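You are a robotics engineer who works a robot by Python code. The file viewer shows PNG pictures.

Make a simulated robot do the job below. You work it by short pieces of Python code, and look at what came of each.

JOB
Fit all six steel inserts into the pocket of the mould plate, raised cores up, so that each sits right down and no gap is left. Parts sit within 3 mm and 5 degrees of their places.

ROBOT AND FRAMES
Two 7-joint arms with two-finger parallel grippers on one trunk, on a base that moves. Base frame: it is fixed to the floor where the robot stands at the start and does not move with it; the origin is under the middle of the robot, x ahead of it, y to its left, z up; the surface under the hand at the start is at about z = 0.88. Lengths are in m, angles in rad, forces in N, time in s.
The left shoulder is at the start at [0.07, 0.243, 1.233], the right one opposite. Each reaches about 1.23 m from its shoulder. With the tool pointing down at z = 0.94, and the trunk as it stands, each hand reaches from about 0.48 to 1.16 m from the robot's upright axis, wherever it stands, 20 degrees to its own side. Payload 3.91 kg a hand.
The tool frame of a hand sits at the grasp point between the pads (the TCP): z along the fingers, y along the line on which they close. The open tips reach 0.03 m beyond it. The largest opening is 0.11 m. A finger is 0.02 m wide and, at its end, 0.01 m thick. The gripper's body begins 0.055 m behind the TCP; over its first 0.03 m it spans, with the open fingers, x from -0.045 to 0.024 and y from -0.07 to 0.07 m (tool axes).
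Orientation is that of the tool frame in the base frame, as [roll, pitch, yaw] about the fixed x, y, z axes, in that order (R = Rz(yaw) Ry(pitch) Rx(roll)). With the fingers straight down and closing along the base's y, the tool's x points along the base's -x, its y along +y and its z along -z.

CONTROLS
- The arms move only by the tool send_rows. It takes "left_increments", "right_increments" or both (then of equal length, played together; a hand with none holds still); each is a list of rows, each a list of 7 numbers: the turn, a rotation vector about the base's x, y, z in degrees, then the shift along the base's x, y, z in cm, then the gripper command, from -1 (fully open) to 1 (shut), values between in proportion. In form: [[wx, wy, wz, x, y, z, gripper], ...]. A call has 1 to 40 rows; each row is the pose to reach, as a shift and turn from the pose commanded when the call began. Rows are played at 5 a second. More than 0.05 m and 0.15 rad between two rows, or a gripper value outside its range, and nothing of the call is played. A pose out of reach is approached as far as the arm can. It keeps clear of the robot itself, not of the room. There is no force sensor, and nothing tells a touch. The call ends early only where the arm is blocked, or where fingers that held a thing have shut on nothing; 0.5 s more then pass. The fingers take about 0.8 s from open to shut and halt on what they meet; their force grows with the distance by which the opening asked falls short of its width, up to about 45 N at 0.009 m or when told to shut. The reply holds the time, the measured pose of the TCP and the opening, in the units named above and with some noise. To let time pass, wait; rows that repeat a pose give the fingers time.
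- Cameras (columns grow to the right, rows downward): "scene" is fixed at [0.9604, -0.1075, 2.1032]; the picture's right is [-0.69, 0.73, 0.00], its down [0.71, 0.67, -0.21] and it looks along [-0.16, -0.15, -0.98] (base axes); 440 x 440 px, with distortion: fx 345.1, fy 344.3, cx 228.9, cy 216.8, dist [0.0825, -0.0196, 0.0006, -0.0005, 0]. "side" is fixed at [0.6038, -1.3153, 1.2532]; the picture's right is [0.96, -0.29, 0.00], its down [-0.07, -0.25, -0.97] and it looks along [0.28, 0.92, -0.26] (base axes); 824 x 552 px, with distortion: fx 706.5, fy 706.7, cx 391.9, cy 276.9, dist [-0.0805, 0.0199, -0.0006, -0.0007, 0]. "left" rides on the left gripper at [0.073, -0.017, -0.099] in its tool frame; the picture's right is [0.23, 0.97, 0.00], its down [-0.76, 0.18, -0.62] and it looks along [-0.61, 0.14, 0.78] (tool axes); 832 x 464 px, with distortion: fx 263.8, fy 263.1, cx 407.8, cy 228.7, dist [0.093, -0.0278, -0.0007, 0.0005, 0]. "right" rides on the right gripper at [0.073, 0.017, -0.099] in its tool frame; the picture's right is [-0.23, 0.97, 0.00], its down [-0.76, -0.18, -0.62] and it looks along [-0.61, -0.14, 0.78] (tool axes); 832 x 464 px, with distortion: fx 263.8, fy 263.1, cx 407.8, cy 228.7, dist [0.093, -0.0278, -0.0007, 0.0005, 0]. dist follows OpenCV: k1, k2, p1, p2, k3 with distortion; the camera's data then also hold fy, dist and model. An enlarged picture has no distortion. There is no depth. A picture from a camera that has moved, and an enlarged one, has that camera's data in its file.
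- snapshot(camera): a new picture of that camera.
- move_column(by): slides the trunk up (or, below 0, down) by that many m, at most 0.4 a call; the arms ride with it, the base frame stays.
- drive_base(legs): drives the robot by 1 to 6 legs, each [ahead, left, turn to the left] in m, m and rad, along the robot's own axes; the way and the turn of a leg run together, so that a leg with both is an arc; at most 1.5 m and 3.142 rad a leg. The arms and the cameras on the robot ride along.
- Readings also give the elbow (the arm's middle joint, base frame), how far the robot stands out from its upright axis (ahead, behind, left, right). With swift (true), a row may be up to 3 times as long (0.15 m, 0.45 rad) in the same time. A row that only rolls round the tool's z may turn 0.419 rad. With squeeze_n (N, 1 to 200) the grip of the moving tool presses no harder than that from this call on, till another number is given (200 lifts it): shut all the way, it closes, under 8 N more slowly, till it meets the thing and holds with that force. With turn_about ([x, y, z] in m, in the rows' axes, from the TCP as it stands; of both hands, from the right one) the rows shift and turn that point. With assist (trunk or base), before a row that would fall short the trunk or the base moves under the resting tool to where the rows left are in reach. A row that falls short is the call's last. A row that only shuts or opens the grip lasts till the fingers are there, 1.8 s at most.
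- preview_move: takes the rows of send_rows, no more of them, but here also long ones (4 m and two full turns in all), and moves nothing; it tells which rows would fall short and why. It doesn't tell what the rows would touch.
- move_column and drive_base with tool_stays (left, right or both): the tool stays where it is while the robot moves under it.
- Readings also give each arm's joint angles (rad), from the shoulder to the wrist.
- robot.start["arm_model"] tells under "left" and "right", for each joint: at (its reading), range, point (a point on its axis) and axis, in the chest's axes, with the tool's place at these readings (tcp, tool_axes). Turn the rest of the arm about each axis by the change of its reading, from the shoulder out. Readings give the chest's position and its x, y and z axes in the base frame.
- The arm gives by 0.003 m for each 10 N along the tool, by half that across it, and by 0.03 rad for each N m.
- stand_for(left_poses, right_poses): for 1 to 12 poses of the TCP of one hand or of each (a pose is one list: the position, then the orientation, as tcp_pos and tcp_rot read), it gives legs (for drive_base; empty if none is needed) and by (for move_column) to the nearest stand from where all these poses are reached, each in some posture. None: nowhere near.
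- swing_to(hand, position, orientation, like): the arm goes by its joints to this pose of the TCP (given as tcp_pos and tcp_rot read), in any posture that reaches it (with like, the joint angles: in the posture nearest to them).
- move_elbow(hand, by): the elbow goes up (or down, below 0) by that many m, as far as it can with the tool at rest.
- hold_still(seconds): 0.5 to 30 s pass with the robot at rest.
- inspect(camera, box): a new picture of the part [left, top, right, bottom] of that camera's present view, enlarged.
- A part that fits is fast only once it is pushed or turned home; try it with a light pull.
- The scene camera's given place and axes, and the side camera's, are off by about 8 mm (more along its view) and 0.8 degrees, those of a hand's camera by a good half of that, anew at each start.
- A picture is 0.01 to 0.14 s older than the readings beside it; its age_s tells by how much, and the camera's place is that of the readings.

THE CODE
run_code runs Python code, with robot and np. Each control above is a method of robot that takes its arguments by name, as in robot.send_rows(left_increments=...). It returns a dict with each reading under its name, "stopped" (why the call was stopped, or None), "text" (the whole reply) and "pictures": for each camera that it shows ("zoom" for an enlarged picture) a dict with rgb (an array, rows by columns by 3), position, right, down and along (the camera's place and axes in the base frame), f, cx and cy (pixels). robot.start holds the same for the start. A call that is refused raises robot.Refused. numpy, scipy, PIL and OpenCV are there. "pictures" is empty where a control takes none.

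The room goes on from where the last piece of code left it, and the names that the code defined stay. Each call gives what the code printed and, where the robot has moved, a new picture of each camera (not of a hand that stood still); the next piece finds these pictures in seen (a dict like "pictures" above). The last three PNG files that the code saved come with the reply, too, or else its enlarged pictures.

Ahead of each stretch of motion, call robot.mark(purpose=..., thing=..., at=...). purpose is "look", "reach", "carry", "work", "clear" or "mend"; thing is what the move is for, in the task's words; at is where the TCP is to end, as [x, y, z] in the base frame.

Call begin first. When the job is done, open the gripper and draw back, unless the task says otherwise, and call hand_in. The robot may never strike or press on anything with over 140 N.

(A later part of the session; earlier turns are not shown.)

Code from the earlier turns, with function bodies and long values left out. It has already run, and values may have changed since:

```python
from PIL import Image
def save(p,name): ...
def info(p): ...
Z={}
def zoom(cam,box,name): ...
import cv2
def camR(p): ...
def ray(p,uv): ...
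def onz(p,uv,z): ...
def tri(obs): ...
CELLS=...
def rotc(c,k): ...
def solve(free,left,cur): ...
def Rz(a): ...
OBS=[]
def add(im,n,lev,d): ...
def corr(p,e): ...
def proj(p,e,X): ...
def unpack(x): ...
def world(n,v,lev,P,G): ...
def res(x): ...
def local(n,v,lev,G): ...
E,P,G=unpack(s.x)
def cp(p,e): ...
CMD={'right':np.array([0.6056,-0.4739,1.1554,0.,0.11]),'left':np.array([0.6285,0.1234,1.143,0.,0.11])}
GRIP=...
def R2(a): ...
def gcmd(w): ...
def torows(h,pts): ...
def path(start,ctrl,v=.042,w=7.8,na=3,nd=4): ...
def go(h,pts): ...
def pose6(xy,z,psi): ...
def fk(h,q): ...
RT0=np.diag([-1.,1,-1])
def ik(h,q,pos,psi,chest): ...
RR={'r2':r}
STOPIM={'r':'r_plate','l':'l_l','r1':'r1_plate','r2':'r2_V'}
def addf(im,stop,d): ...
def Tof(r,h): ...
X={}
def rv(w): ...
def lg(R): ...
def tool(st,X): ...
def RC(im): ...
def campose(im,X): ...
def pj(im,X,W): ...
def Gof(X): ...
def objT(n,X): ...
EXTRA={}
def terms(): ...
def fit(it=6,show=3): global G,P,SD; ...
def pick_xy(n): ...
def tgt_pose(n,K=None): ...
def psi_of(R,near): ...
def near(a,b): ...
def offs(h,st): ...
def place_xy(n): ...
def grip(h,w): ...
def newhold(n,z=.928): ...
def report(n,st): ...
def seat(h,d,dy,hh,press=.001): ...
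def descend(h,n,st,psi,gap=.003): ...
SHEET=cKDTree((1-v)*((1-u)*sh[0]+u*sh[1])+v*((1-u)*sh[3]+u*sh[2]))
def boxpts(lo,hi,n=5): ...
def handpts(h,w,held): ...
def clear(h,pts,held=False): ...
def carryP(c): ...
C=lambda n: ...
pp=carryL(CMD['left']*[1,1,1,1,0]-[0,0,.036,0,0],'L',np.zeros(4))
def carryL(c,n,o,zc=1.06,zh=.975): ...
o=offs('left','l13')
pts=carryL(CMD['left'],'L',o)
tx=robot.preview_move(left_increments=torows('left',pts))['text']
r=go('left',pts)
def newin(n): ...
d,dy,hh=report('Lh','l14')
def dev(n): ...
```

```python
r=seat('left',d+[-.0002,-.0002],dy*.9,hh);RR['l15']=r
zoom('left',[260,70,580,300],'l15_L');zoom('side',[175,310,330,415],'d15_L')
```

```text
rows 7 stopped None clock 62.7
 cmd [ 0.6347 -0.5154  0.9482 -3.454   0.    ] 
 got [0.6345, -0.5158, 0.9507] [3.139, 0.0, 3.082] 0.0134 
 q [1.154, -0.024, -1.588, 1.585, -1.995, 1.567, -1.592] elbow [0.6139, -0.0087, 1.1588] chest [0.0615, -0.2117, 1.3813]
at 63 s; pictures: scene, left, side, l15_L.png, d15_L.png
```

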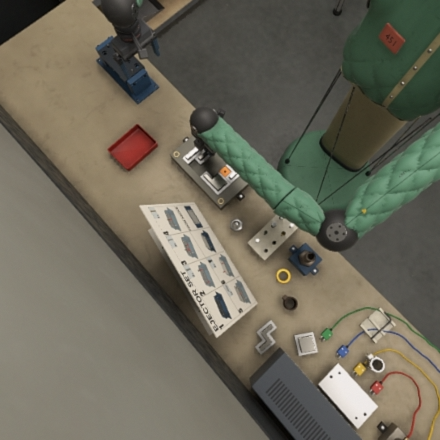

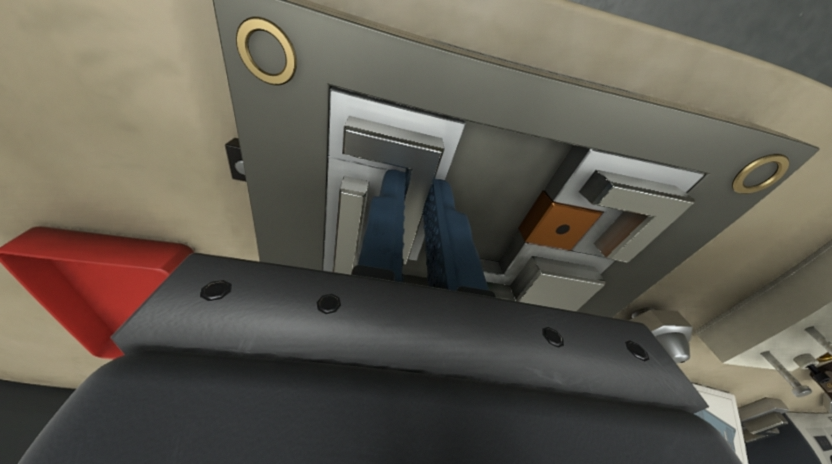

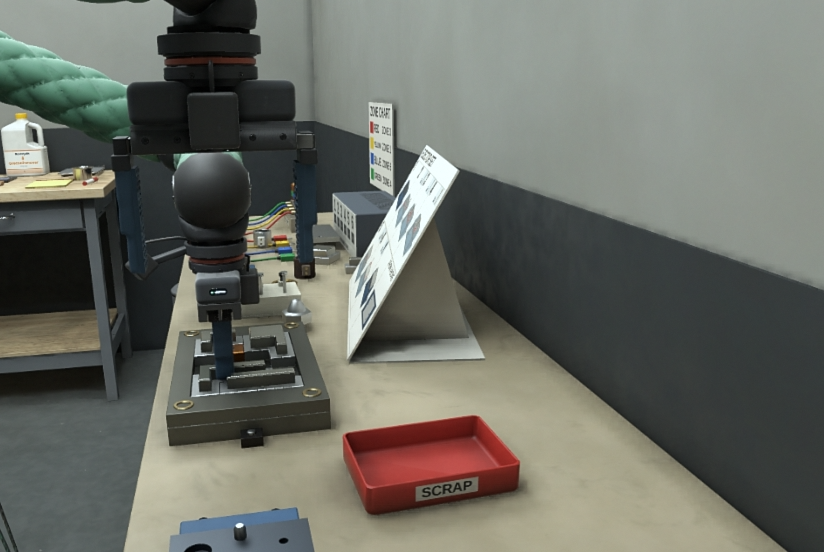

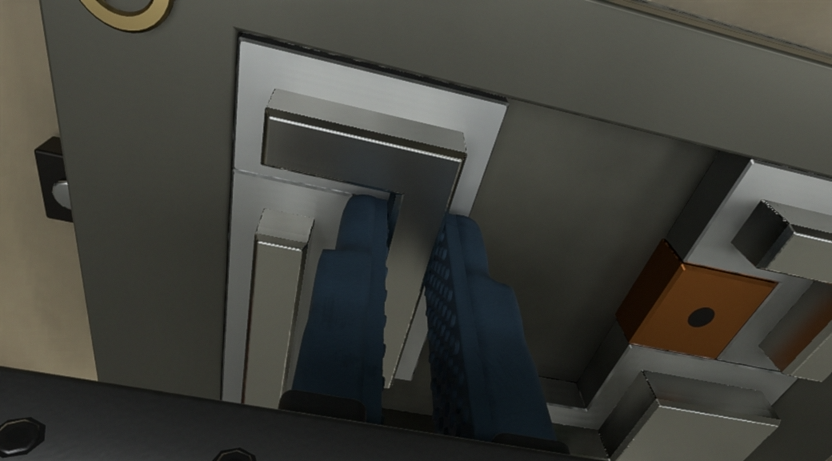

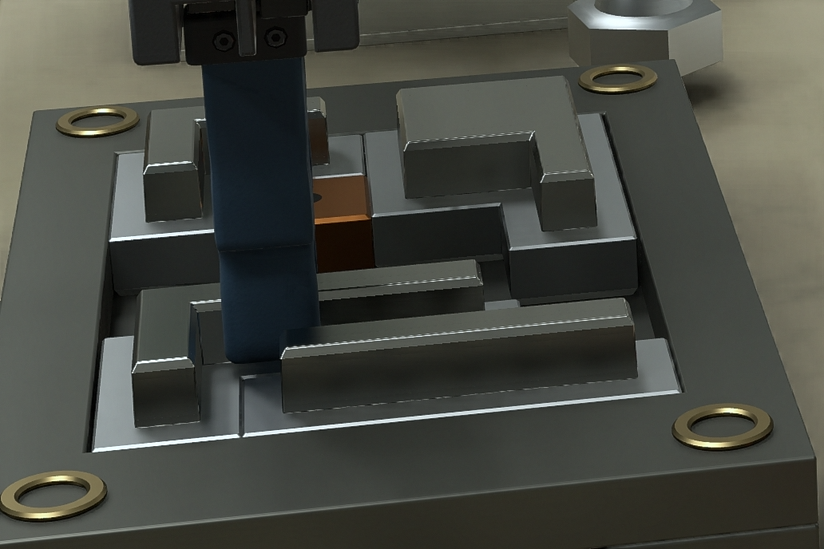

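```python
a=cv2.cvtColor(np.asarray(Z['r4_V']['rgb']).astype(np.uint8),cv2.COLOR_RGB2GRAY);b=cv2.cvtColor(np.asarray(Z['r5_V']['rgb']).astype(np.uint8),cv2.COLOR_RGB2GRAY)
Image.fromarray(cv2.resize(np.dstack([a,b,b])[0:340,250:610],None,fx=2,fy=2)).save('cmp.png')
bx=tri([(C('s_box'),(170,149)),(C('d_l'),(648,42))]);print('box top corner',bx)
print('box foot',onz(C('s_box'),(152,131),G['zt']),onz(C('s_box'),(50,234),G['zt']),onz(C('s_S'),(362,334),G['zt']),onz(C('s_S'),(257,439),G['zt']))
print('sheet',tri([(C('s_sheet'),(269,418)),(C('d_sheet'),(426,35))]),tri([(C('s_sheet'),(388,320)),(C('d_sheet'),(254,337))]))
def boxclear(h,pts,held=False):
    out=[]
    for p in pts:
        W=handpts(h,p[4],held)@(Rz(np.radians(p[3]))@RT0).T+p[:3]
        L=(W-[.9545,.1245,0])@Rz(np.radians(-3.3));e=np.maximum(np.maximum([0,0,.88]-L,L-[.14,.34,.989]),0);out.append(np.linalg.norm(e,axis=1).min())
    print('box',(np.array(out)*1000).round())
GRIP['S']=((.89,.5),-8.3,86.5);GRIP['O']=((1,1),54.2,86.5)
xy=pick_xy('S');print(xy,place_xy('S'))
pp=[np.r_[xy,z,-8.3,.028] for z in(.929,.945,.964)];clear('left',pp);boxclear('left',pp)
c=CMD['left'].copy();c[4]=.02;g=np.r_[xy,.966,near(np.degrees(P['S'][2]),0)]+[.0005,.001,-.0019,0]
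ptsS=path(c,[[c[0],c[1],c[2]+.03,c[3],.02],[c[0]+.002,c[1]+.005,1.02,c[3],.02],[.76,-.10,1.06,-6,.028],[.82,.075,1.05,g[3],.028],[g[0]-.003,g[1]+.002,1.015,g[3],.028],[*g,.028]],v=.043,na=3,nd=4)
clear('left',ptsS);boxclear('left',ptsS);print(ptsS.round(3))
pp=[[*ptsS[-1][:4],0]]
for n in 'SO': pp+=[[*pick_xy(n),.93,GRIP[n][1],.0],[*place_xy(n),.952,GRIP[n][2],.0]]
print(robot.preview_move(left_increments=torows('left',pp))['text'])
```

```text
box top corner (array([0.9546, 0.1257, 0.9881]), [np.float64(0.1), np.float64(0.1)])
box foot [0.9548 0.1248 0.8801] [1.0908 0.1169 0.8801] [0.956  0.1247 0.8801] [0.9976 0.1221 0.8801]
sheet (array([ 1.0498, -0.0571,  1.1444]), [np.float64(0.9), np.float64(0.9)]) (array([ 0.9046, -0.0201,  0.8853]), [np.float64(0.8), np.float64(0.8)])
[0.9421 0.057 ] [ 0.7073 -0.5077]
sheet [28. 32. 38.]
wall [117. 117. 117.]
box [ 9. 14. 31.]
sheet [167. 173. 180. 171. 166. 161. 159. 159. 160. 160. 160. 160. 159. 158. 155. 151. 137. 114.  81.  57.  49.  41.  39.]
wall [397. 397. 394. 384. 375. 365. 355. 345. 335. 324. 314. 304. 293. 282. 271. 258. 237. 203. 164. 134. 120. 117. 116.]
box [651. 651. 644. 606. 567. 528. 489. 451. 413. 376. 339. 304. 270. 238. 202. 167. 131.  90.  54.  37.  37.  36.  31.]
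[[ 0.635 -0.515  0.955 -3.454  0.02 ]
 [ 0.635 -0.515  0.976 -3.454  0.02 ]
 [ 0.638 -0.505  1.007 -3.498  0.02 ]
 [ 0.65  -0.467  1.018 -3.73   0.021]
 [ 0.662 -0.427  1.025 -3.973  0.022]
 [ 0.674 -0.387  1.031 -4.218  0.022]
 [ 0.686 -0.348  1.036 -4.465  0.023]
 [ 0.698 -0.308  1.04  -4.712  0.024]
 [ 0.71  -0.268  1.044 -4.965  0.025]
 [ 0.722 -0.228  1.047 -5.231  0.025]
 [ 0.734 -0.188  1.05  -5.514  0.026]
 [ 0.746 -0.148  1.053 -5.818  0.027]
 [ 0.759 -0.108  1.055 -6.149  0.027]
 [ 0.771 -0.068  1.056 -6.519  0.028]
 [ 0.785 -0.029  1.056 -6.948  0.028]
 [ 0.799  0.011  1.053 -7.452  0.028]
 [ 0.821  0.045  1.048 -7.925  0.028]
 [ 0.856  0.066  1.039 -8.244  0.028]
 [ 0.895  0.066  1.027 -8.296  0.028]
 [ 0.925  0.061  1.007 -8.296  0.028]
 [ 0.939  0.059  0.985 -8.296  0.028]
 [ 0.942  0.058  0.969 -8.296  0.028]
 [ 0.943  0.058  0.964 -8.296  0.028]]
every row is in reach
at 63 s; pictures: scene, side, cmp.png
```

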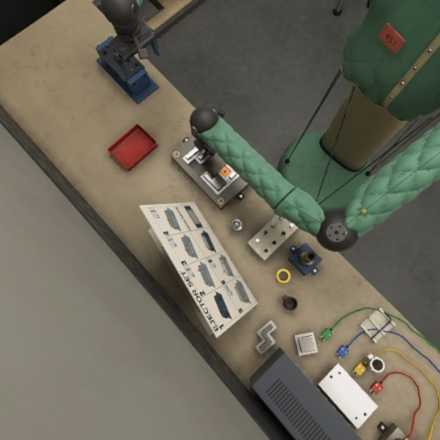

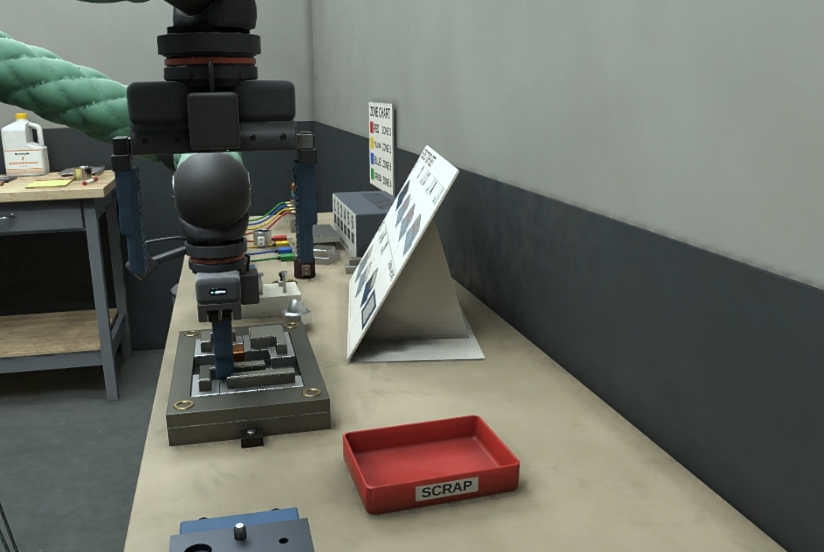

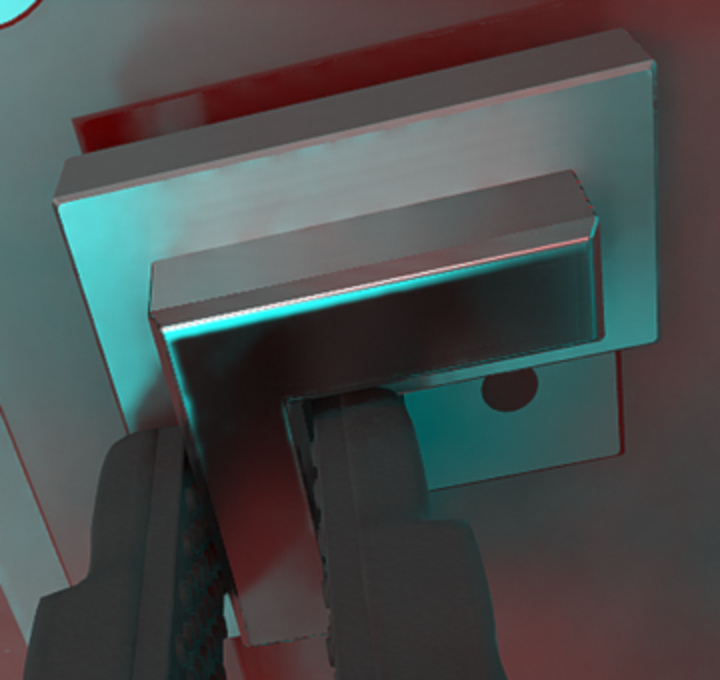

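```python
robot.mark(purpose='clear',thing='L-shaped steel insert',at=[0.635,-0.516,0.951])
grip('left',.02)
robot.mark(purpose='reach',thing='S-shaped steel insert',at=[*map(float,pick_xy('S')),0.929])
r=go('left',ptsS);RR['l16']=r
zoom('left',[290,80,590,310],'l16_S');zoom('scene',[235,305,325,395],'s16_S');zoom('side',[175,320,330,425],'d16_K')
```

```text
rows 1 stopped None clock 63.7
 cmd [ 0.6347 -0.5154  0.9482 -3.454   0.02  ] 
 got [0.6346, -0.5161, 0.9501] [3.139, -0.002, 3.082] 0.0203 
 q [1.152, -0.024, -1.59, 1.581, -1.995, 1.567, -1.593] elbow [0.6139, -0.0087, 1.1588] chest [0.0613, -0.2115, 1.3812]
rows 23 stopped None clock 68.6
 cmd [ 0.9426  0.058   0.9641 -8.2955  0.028 ] 
 got [0.9401, 0.0563, 0.9662] [3.14, -0.006, 3.001] 0.0262 
 q [1.223, 0.688, -1.436, 1.403, -1.82, 1.438, -2.569] elbow [0.5373, 0.3549, 1.2383] chest [0.0606, -0.2059, 1.3827]
at 69 s; pictures: scene, left, side, l16_S.png, s16_S.png, d16_K.png
```

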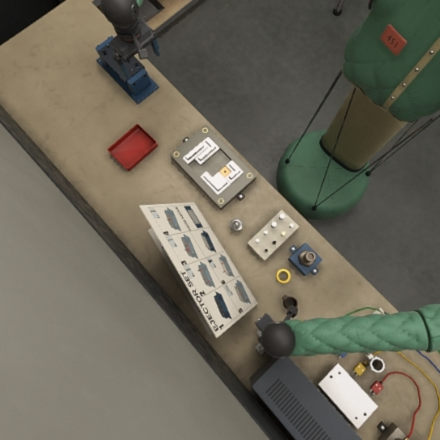

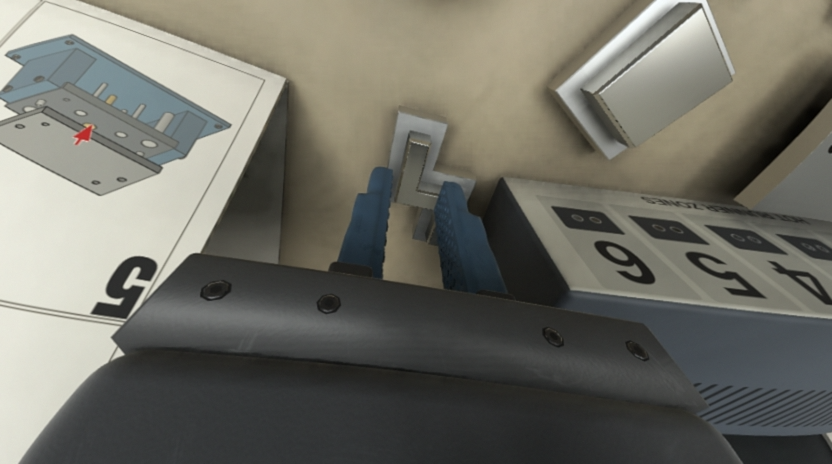

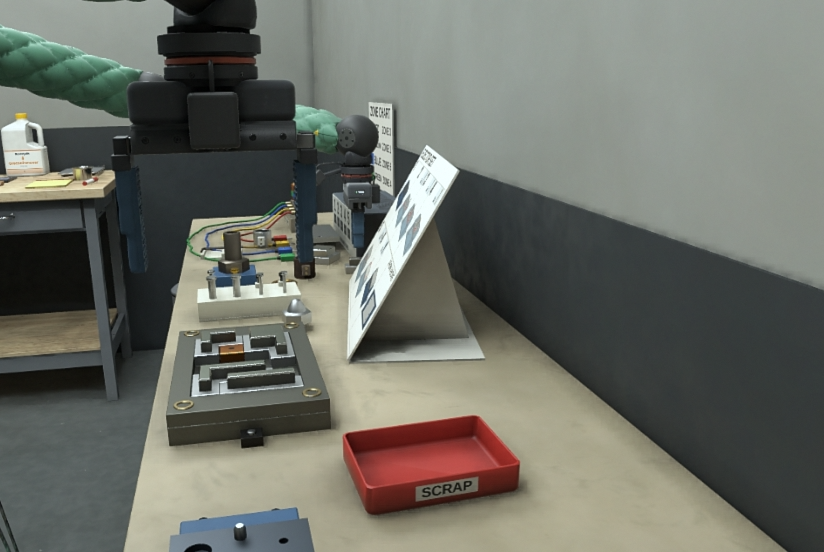

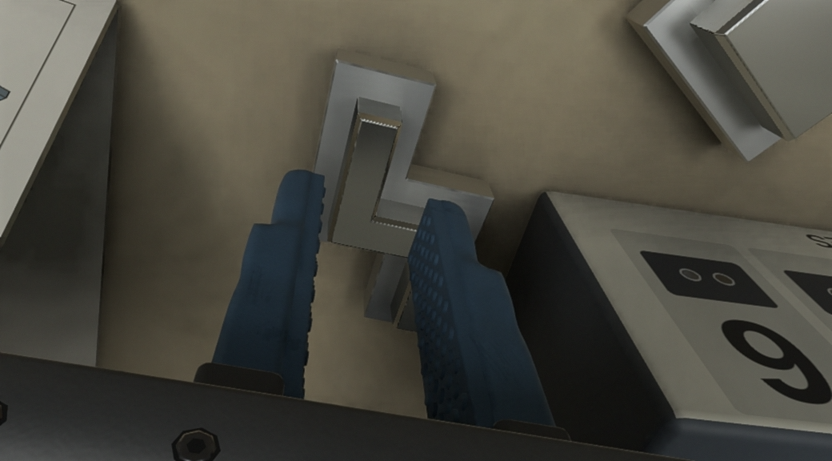

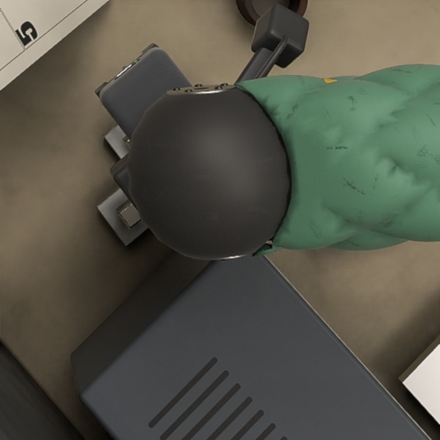

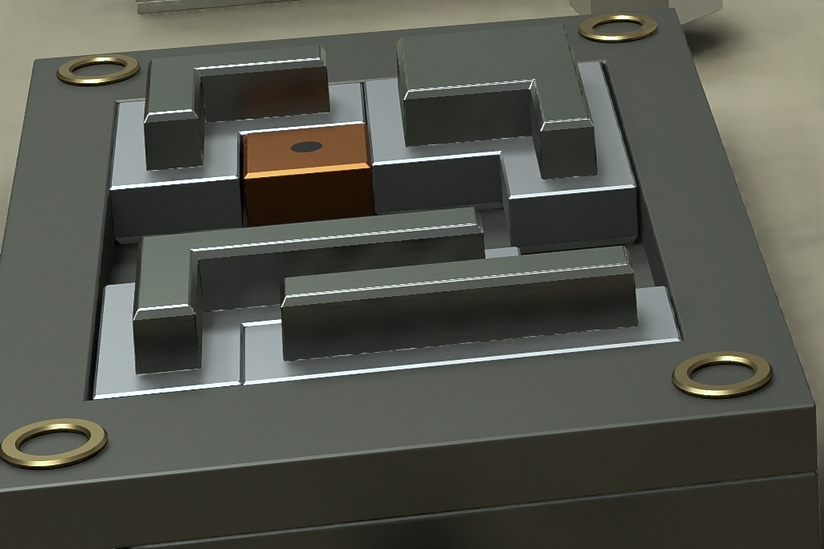

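```python
STOPIM['l16']='l16_S'
add('l16_S','S','bm',{(0,0):(336,61),(0,1):(435,84),(1,1):(406,178),(1,2):(493,197),(3,1):(365,316)})
add('l16_S','S','ct',{(0,0):(362,121),(0,1):(398,127),(2,0):(334,242),(1,1):(372,221),(3,1):(398,327)})
add('l16_S','O','bm',{(2,0):(645,26),(2,2):(749,160)})
addf('l16_S','l16',{(1,-1,0):(324,175),(1,1,0):(428,199),(-1,1,0):(408,258)})
newin('Li');newin('Ij')
add('d16_K','Li','bm',{(2,0):(94,398),(2,1):(241,384),(0,0):(104,286),(1,1):(242,324),(0,3):(517,248)});add('d16_K','Li','cb',{(2,0):(136,375),(2,1):(199,370)});add('d16_K','Li','c',{(2,0):(134,320),(2,1):(197,315),(1,3):(482,232)})
add('d16_K','Ij','bm',{(0,0):(244,384),(3,0):(680,339),(3,1):(666,287)});add('d16_K','Ij','cb',{(0,0):(283,361),(3,0):(637,325)})
add('d16_K','K','r',{(4,0):(722,373.5),(0,0):(54,442),(0,6):(98,69),(4,6):(617.5,27)})
fit(4)
print(tool('l16',X)[0],pick_xy('S'),np.degrees(P['S'][2]),offs('left','l16'))
print('box corner',tri([(C('s_box'),(170,149)),(C('d_l'),(648,42)),(C('l16_S'),(673,424))]),onz(C('l16_S'),(545,192),G['zt']))
for n in('Ij','Vi','Pi','Li'): dev(n)
def carryS(c,o,n='S',zh=.975):
    g=np.r_[place_xy(n),zh,GRIP[n][2]]+o
    return path(c,[[c[0],c[1],c[2]+.04,c[3],0],[c[0]-.012,c[1]+.002,1.015,c[3],0],[.82,.055,1.045,c[3]+8,0],[.775,-.10,1.05,c[3]+40,0],[g[0]+.003,g[1]+.02,1.025,g[3],0],[g[0],g[1],1.0,g[3],0],[*g,0]],v=.038,w=7.5,na=4,nd=5)
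pp=carryS(np.r_[pick_xy('S'),.929,-8.3,0],np.zeros(4))
def piecepts(n):
    ps=np.vstack([boxpts([i*.032,j*.032,0],[i*.032+.032,j*.032+.032,.031],3) for i,j in CELLS[n]])
    return ps-np.r_[np.array(GRIP[n][0])*.032,.049]
def pclear(n,pts,dpsi):
    out=[]
    for p in pts:
        W=piecepts(n)@Rz(np.radians(p[3]+dpsi)).T+p[:3]
        L=(W-[.9545,.1245,0])@Rz(np.radians(-3.3));e=np.maximum(np.maximum([0,0,.88]-L,L-[.14,.34,.989]),0)
        nz=np.hypot(np.maximum(np.hypot(W[:,0]-.688,W[:,1])-.025,0),np.maximum(W[:,2]-.993,0))
        out.append([SHEET.query(W)[0].min(),np.linalg.norm(e,axis=1).min(),nz.min(),W[:,2].min()])
    print((np.array(out).T*1000).round())
clear('left',pp);boxclear('left',pp);pclear('S',pp,0)
```

```text
rms 0.8 step 1.360577608121876e-05
 big ('l14_L', 'Ii') [-0.2 -4.  -0.8  1.3  0.4 -1.1]
 big ('stop', 'r8') [ 3.3  0.  -0.2 -1.  -0.1 -0.  -1.5 -1.6  0.2 -0.   0.8 -0.7]
[0.9406 0.057  0.9663] [0.9419 0.0569] -8.14087564084944 [ 0.002   0.001  -0.0022 -0.2238]
box corner (array([0.9547, 0.125 , 0.9888]), [np.float64(0.5), np.float64(0.8), np.float64(1.1)]) [0.9563 0.1268 0.88  ]
Ij off mm [ 0.23 -0.77] deg -0.04 z mm 0.12 tilt [ 0.   -0.06]
Vi off mm [-0.45 -0.51] deg 0.27 z mm -0.04 tilt [ 0.03 -0.01]
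Pi off mm [-0.49  0.23] deg 0.35 z mm 0.0 tilt [-0.01  0.02]
Li off mm [ 0.6  -0.07] deg 0.26 z mm 0.01 tilt [0.04 0.  ]
sheet [ 29.  33.  42.  51.  70.  96. 117. 128. 131. 129. 127. 124. 121. 117. 113. 110. 106. 102.  99.  96.  92.  93. 102. 110. 108. 105. 104.]
wall [117. 117. 119. 128. 160. 196. 224. 239. 247. 251. 255. 259. 264. 268. 273. 278. 281. 284. 288. 292. 297. 302. 307. 310. 311. 311. 311.]
box [  9.  16.  38.  53.  66.  94. 129. 160. 189. 216. 241. 267. 295. 324. 354. 385. 418. 451. 483. 515. 546. 579. 608. 627. 631. 631. 630.]
[[ 66.  67.  68.  69.  71.  86. 100. 105. 105. 106. 111. 114. 113. 112. 111. 110. 109. 107. 106. 104. 102. 101. 105. 109. 105. 101. 100.]
 [ 21.  21.  21.  21.  24.  31.  63.  95. 123. 151. 180. 211. 243. 276. 310. 345. 381. 417. 451. 487. 523. 559. 592. 614. 619. 620. 620.]
 [203. 203. 201. 193. 163. 129.  96.  74.  57.  56.  59.  68.  88. 107. 124. 147. 175. 207. 240. 275. 312. 349. 384. 406. 412. 413. 413.]
 [885. 899. 922. 953. 973. 984. 991. 996. 998. 999. 999. 998. 997. 995. 994. 992. 990. 987. 985. 982. 979. 975. 970. 958. 941. 930. 926.]]
at 69 s; pictures: none, as the robot has not moved
```

```python
GRIP['S']=((.875,.5),-8.3,86.5)
r=descend('left','S','l16',near(np.degrees(P['S'][2]),-8),gap=.0025)
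r=grip('left',0.);RR['l17']=r
zoom('left',[290,80,590,310],'l17_S');zoom('side',[310,190,420,285],'d17_S')
```

```text
rows 5 stopped None clock 69.8
 cmd [ 0.9435  0.058   0.9261 -8.3646  0.028 ] 
 got [0.9427, 0.0587, 0.9272] [-3.141, -0.006, 3.001] 0.0262 
 q [1.19, 0.668, -1.449, 1.361, -1.838, 1.395, -2.585] elbow [0.5391, 0.3465, 1.2196] chest [0.0605, -0.2058, 1.3827]
err mm [ 1.2343  1.7035 -1.1348]
rows 1 stopped None clock 70.4
 cmd [ 0.9435  0.058   0.9261 -8.3646  0.    ] 
 got [0.9431, 0.0591, 0.9294] [3.137, -0.004, 2.993] 0.0133 
 q [1.192, 0.67, -1.45, 1.367, -1.845, 1.393, -2.588] elbow [0.535, 0.3472, 1.2214] chest [0.0605, -0.206, 1.3826]
at 70 s; pictures: scene, left, side, l17_S.png, d17_S.png
```

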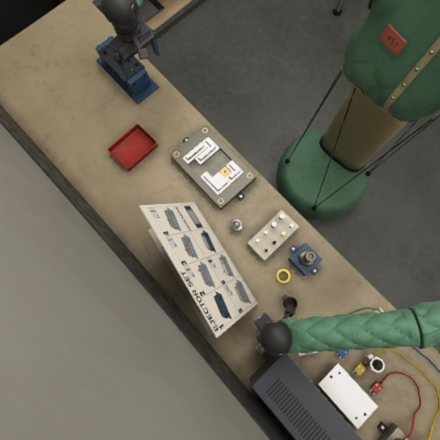

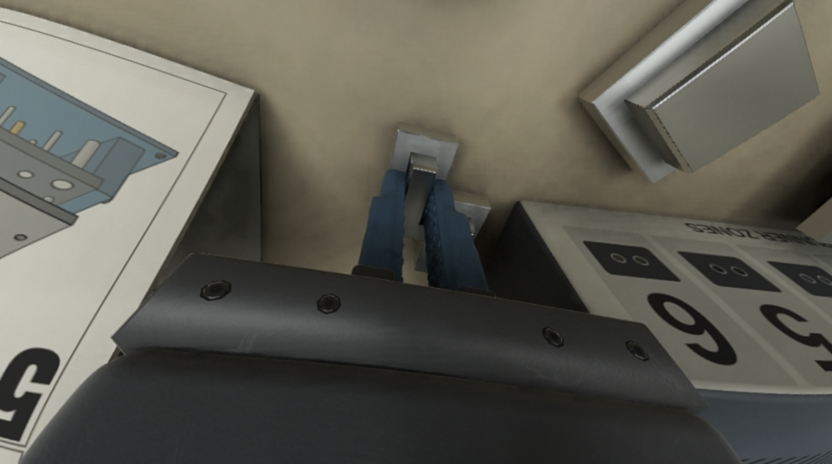

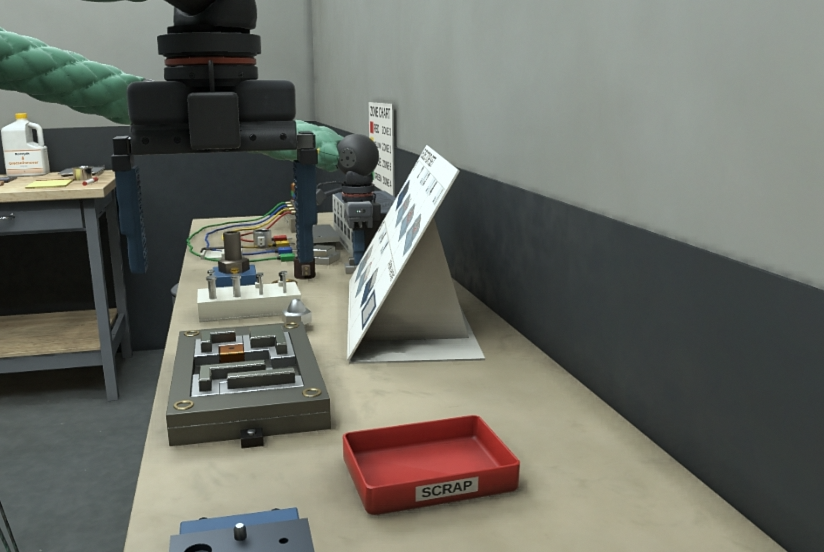

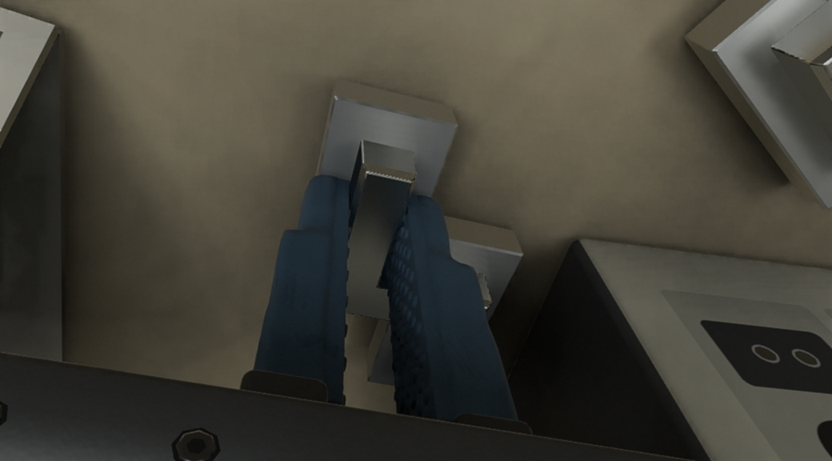

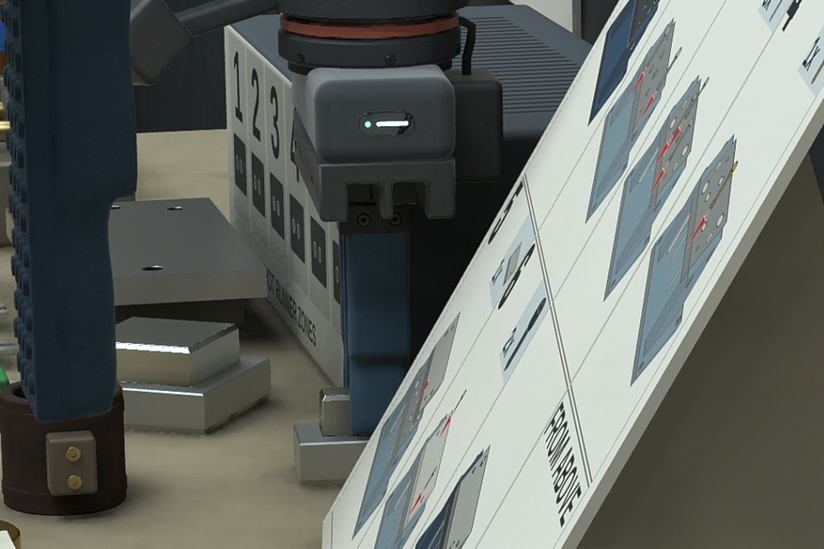

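```python
robot.mark(purpose='carry',thing='S-shaped steel insert',at=[*map(float,place_xy('S')),0.951])
pts=carryS(CMD['left'],np.array([.0005,.0012,-.002,0.]),zh=.976);tx=robot.preview_move(left_increments=torows('left',pts))['text'];print(tx);assert 'every row' in tx
r=go('left',pts);RR['l18']=r
zoom('left',[290,80,590,310],'l18_S');zoom('left',[220,0,760,330],'l18_K');zoom('side',[195,310,335,405],'d18_S')
```

```text
every row is in reach
rows 27 stopped None clock 76.4
 cmd [ 0.7077 -0.507   0.974  86.5     0.    ] 
 got [0.7051, -0.509, 0.9747] [-3.141, 0.0, -1.631] 0.0134 
 q [1.108, -0.024, -1.438, 1.48, -2.054, 1.653, -0.18] elbow [0.601, -0.0098, 1.1464] chest [0.0613, -0.2113, 1.3818]
at 76 s; pictures: scene, left, side, l18_S.png, l18_K.png, d18_S.png
```

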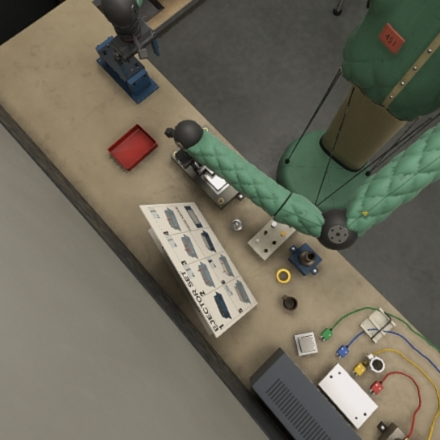

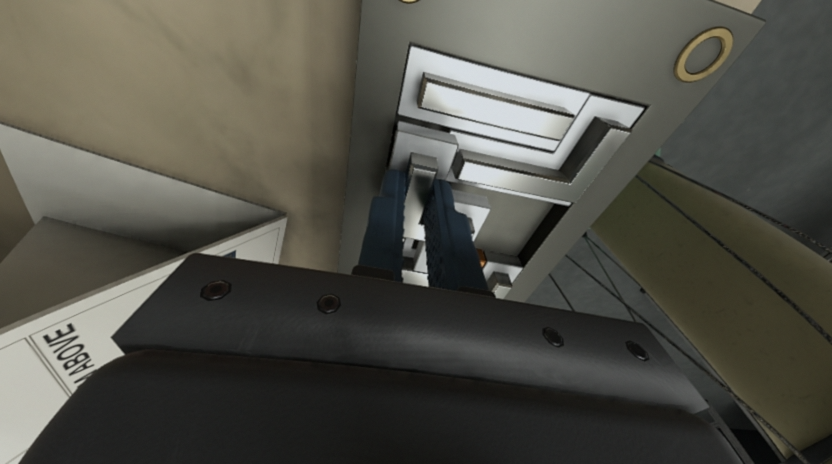

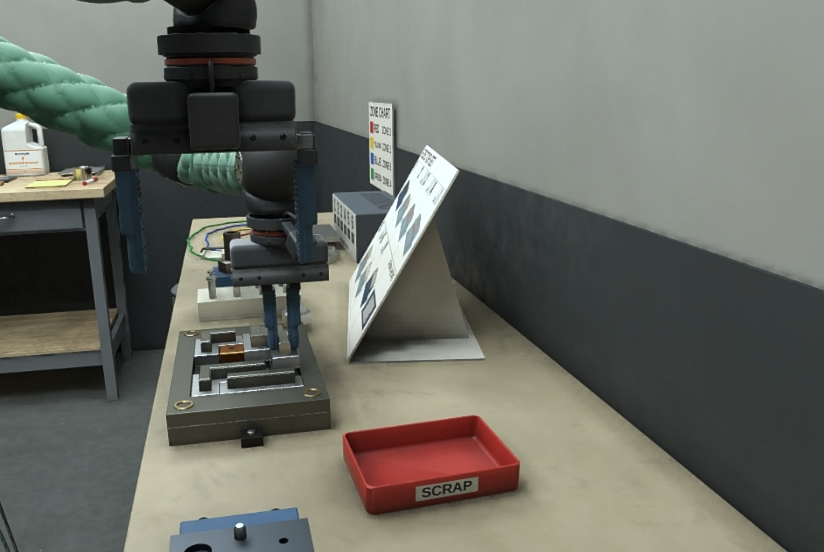

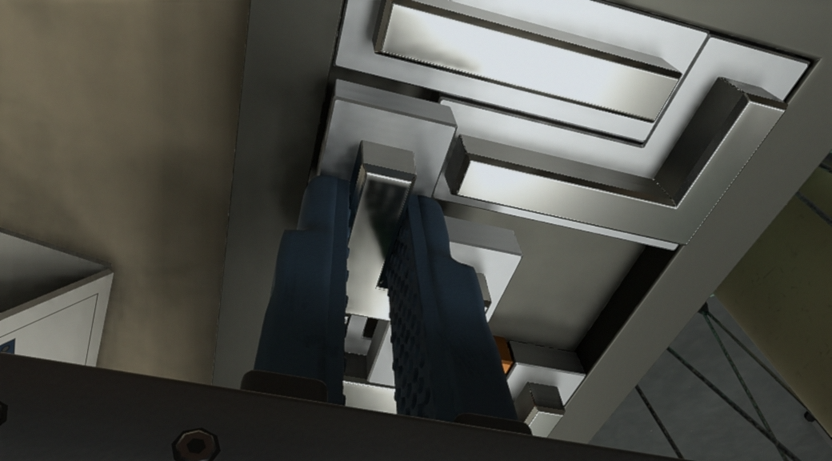

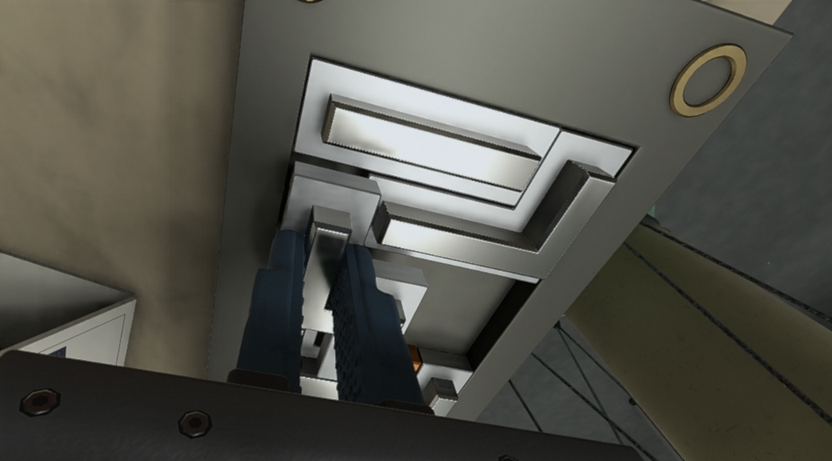

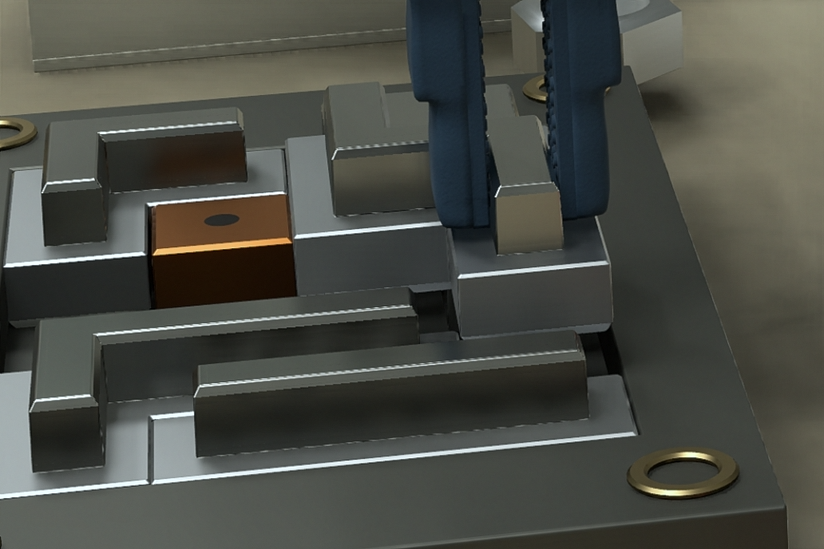

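```python
STOPIM['l18']='l18_S';newhold('Sh',.926)
add('l18_S','Sh','bm',{(0,0):(334,97),(0,1):(456,125),(1,2):(521,255),(3,1):(368,381)})
add('l18_S','Sh','ct',{(0,0):(367,174),(0,1):(412,182),(1,1):(378,288)})
add('l18_S','K','t',{(0,0):(818,60)});add('l18_S','Ij','bm',{(3,1):(335,65),(0,1):(644,142),(0,0):(707,33)});add('l18_S','Li','bm',{(2,0):(809,64),(1,3):(442,98)})
add('l18_S','Li','ct',{(2,0):(783,109),(0,0):(683,245),(1,1):(677,208),(0,3):(458,195)})
add('l18_K','K','t',{(0,0):(638,147),(4,0):(310,54)});add('l18_K','K','r',{(0,0):(707.5,81)});add('l18_K','K','o',{(0,0):(793,35)})
add('d18_S','Sh','b',{(0,1):(458,278),(0,0):(610,265),(1,2):(299,237),(3,2):(286,140)})
add('d18_S','Sh','b0',{(0,1):(461,336),(0,0):(613,323)})
add('d18_S','Sh','cb',{(0,1):(498,255),(0,0):(563,249),(1,2):(336,216)});add('d18_S','Sh','c',{(0,1):(496,197),(0,0):(560,192),(1,2):(332,160)})
add('d18_S','Sh','ct',{(3,2):(328,86),(3,1):(378,83)})
add('d18_S','K','r',{(4,0):(683,472)});add('d18_S','K','boss',{(0,0):(222,219.5)})
fit(5);d,dy,hh=report('Sh','l18');dev('Sh')
for n in('Ij','Vi','Pi','Li'): dev(n)
```

```text
rms 0.81 step 1.1083434840117006e-05
 big ('l14_L', 'Ii') [-0.1 -4.  -0.7  1.3  0.4 -1. ]
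 big ('d18_S', 'Sh') [-0.3  0.2  0.7 -0.8 -4.1  1.  -0.3  0.6 -0.   0.8  0.5 -0.5  0.1  0.1  0.1  0.2 -0.5  0.2 -0.9  0.1  0.1 -0.5 -0.3 -0.3  1.6 -0.3  0.2 -1.1]
 big ('stop', 'r8') [ 3.  -0.1 -0.2 -1.  -0.1 -0.  -1.8 -1.8  0.3 -0.1  0.8 -0.6]
Sh bottom [ 0.7062 -0.51    0.9272] need dxy mm [0.9334 1.7752] dyaw 0.06 tilt deg [-0.1259 -0.1182] above floor mm 25.2 sd [0.2 0.3 2.1 0.6 2.7 4. ]
 offs [ 0.0016  0.0019 -0.0008 -0.0349] K [ 0.5918 -0.5612 -0.0612]
Sh off mm [-0.8  -1.81] deg -0.06 z mm 25.17 tilt [-0.13 -0.12]
Ij off mm [ 0.16 -0.46] deg -0.09 z mm 0.06 tilt [ 0.01 -0.05]
Vi off mm [-0.47 -0.5 ] deg 0.26 z mm -0.02 tilt [ 0.03 -0.01]
Pi off mm [-0.46  0.21] deg 0.32 z mm 0.04 tilt [0.   0.02]
Li off mm [0.6  0.13] deg 0.06 z mm -0.04 tilt [ 0.05 -0.01]
at 76 s; pictures: none, as the robot has not moved
```

```python
r=seat('left',np.array([.0005,.0012]),dy,hh,press=.0015);RR['l19']=r
zoom('left',[290,80,590,310],'l19_S');zoom('side',[195,310,335,405],'d19_S')
```

```text
rows 7 stopped None clock 77.9
 cmd [ 0.7082 -0.5058  0.9473 86.5593  0.    ] 
 got [0.7075, -0.5065, 0.9501] [3.138, 0.0, -1.629] 0.0133 
 q [1.089, -0.024, -1.457, 1.456, -2.068, 1.621, -0.194] elbow [0.6029, -0.0104, 1.1394] chest [0.0611, -0.211, 1.3819]
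at 78 s; pictures: scene, left, side, l19_S.png, d19_S.png
```

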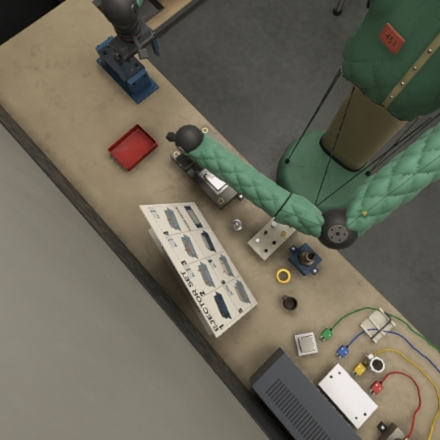

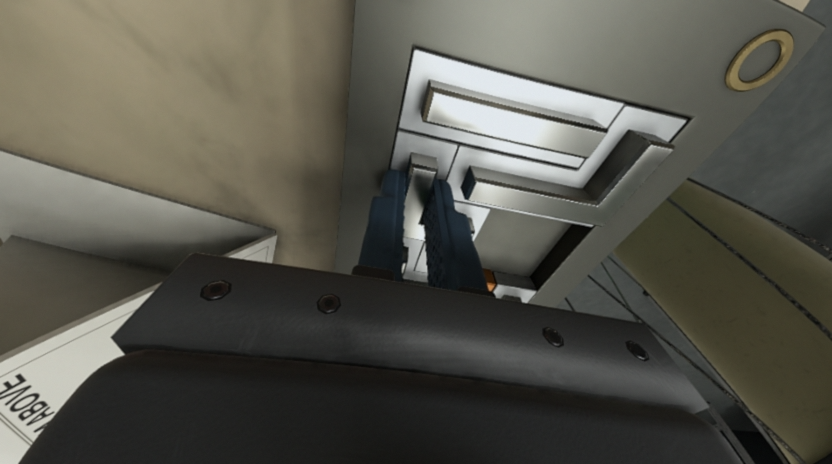

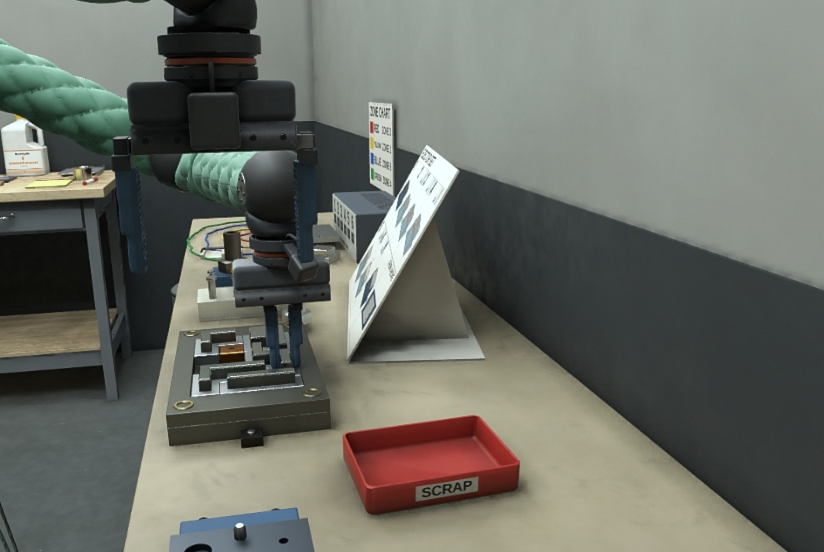

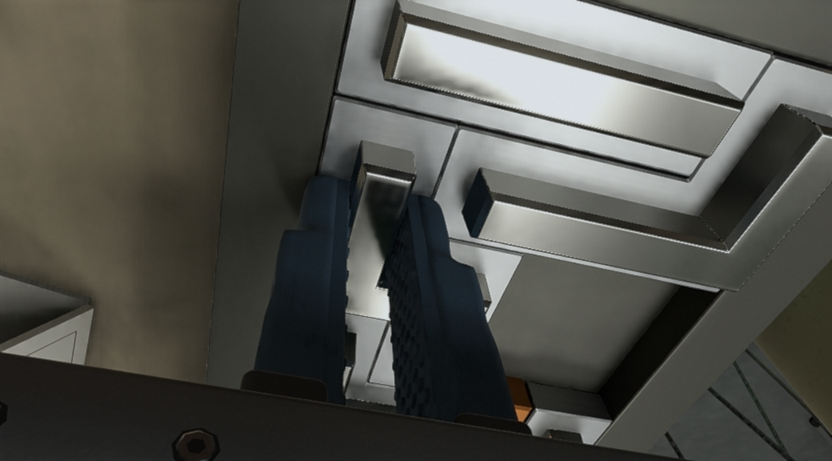

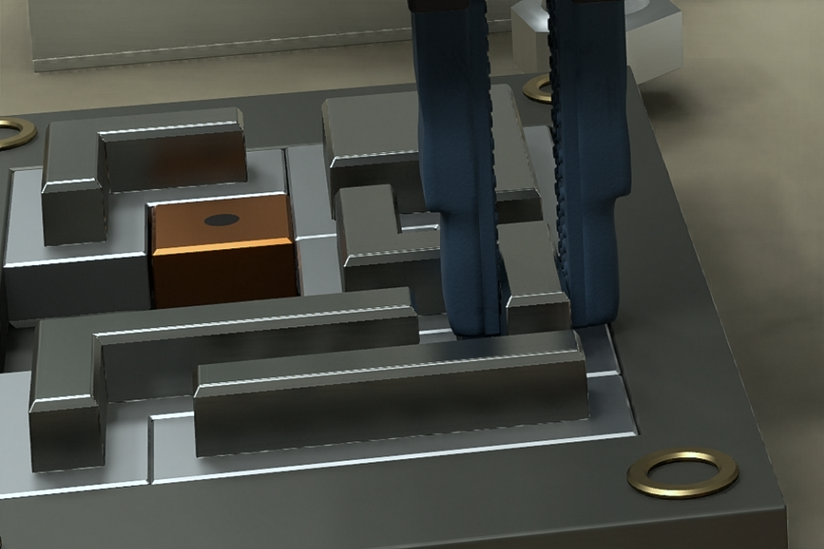

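```python
xy=pick_xy('O');psi=near(np.degrees(P['O'][2])+90,54);print(xy,psi)
boxclear('left',[np.r_[xy,z,psi,.06] for z in(.929,.945,.964)])
c=CMD['left'].copy();c[4]=.02;g=np.r_[xy,.965,psi]+[.001,.001,-.002,0]
ptsO=path(c,[[c[0],c[1],c[2]+.03,c[3],.02],[c[0]+.001,c[1]+.005,1.02,c[3],.02],[.785,-.08,1.05,66,.05],[g[0]-.008,g[1]-.012,1.015,g[3],.06],[*g,.06]],v=.043,na=3,nd=4)
clear('left',ptsO);boxclear('left',ptsO)
print('nozzle',[int(1000*np.hypot(np.maximum(np.hypot(W[:,0]-.688,W[:,1])-.025,0),np.maximum(W[:,2]-.993,0)).min()) for W in [handpts('left',p[4],False)@(Rz(np.radians(p[3]))@RT0).T+p[:3] for p in ptsO]])
tx=robot.preview_move(left_increments=torows('left',ptsO))['text'];print(tx);assert 'every row' in tx
assert min(SHEET.query(handpts('left',p[4],False)@(Rz(np.radians(p[3]))@RT0).T+p[:3])[0].min() for p in ptsO)>.04
robot.mark(purpose='clear',thing='S-shaped steel insert',at=[0.7075,-0.5075,0.95])
grip('left',.02)
robot.mark(purpose='reach',thing='square steel insert',at=[*map(float,xy),0.929])
r=go('left',ptsO);RR['l20']=r
zoom('left',[270,70,570,300],'l20_O');zoom('scene',[178,133,252,200],'s20_K');zoom('side',[175,320,330,425],'d20_K')
```

```text
[0.8876 0.1763] 54.41367122235462
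box [ 6. 13. 24.]
sheet [ 97. 102. 105.  90.  88.  92.  97. 102. 105. 108. 109. 110. 108. 105. 101. 101. 109. 128. 148. 154. 151. 149.]
wall [310. 310. 308. 302. 296. 290. 284. 279. 273. 266. 259. 251. 243. 233. 222. 210. 197. 184. 173. 166. 163. 162.]
box [625. 628. 620. 582. 542. 503. 464. 425. 386. 348. 311. 274. 238. 202. 163. 123.  85.  51.  35.  28.  24.  24.]
nozzle [434, 434, 428, 390, 351, 313, 275, 240, 202, 162, 124, 90, 67, 58, 64, 89, 123, 127, 136, 143, 145, 145]
every row is in reach
rows 1 stopped None clock 78.8
 cmd [ 0.7082 -0.5058  0.9473 86.5593  0.02  ] 
 got [0.7079, -0.5068, 0.9476] [3.136, 0.0, -1.629] 0.02 
 q [1.089, -0.024, -1.457, 1.452, -2.068, 1.62, -0.195] elbow [0.5999, -0.0094, 1.1362] chest [0.0602, -0.2106, 1.382]
rows 22 stopped None clock 83.6
 cmd [ 0.8886  0.1773  0.963  54.4137  0.06  ] 
 got [0.8863, 0.1782, 0.9661] [3.136, -0.004, -2.195] 0.0583 
 q [1.129, 0.89, -1.332, 1.527, -1.841, 1.449, -1.573] elbow [0.4522, 0.4388, 1.2319] chest [0.0605, -0.2054, 1.3805]
at 84 s; pictures: scene, left, side, l20_O.png, s20_K.png, d20_K.png
```

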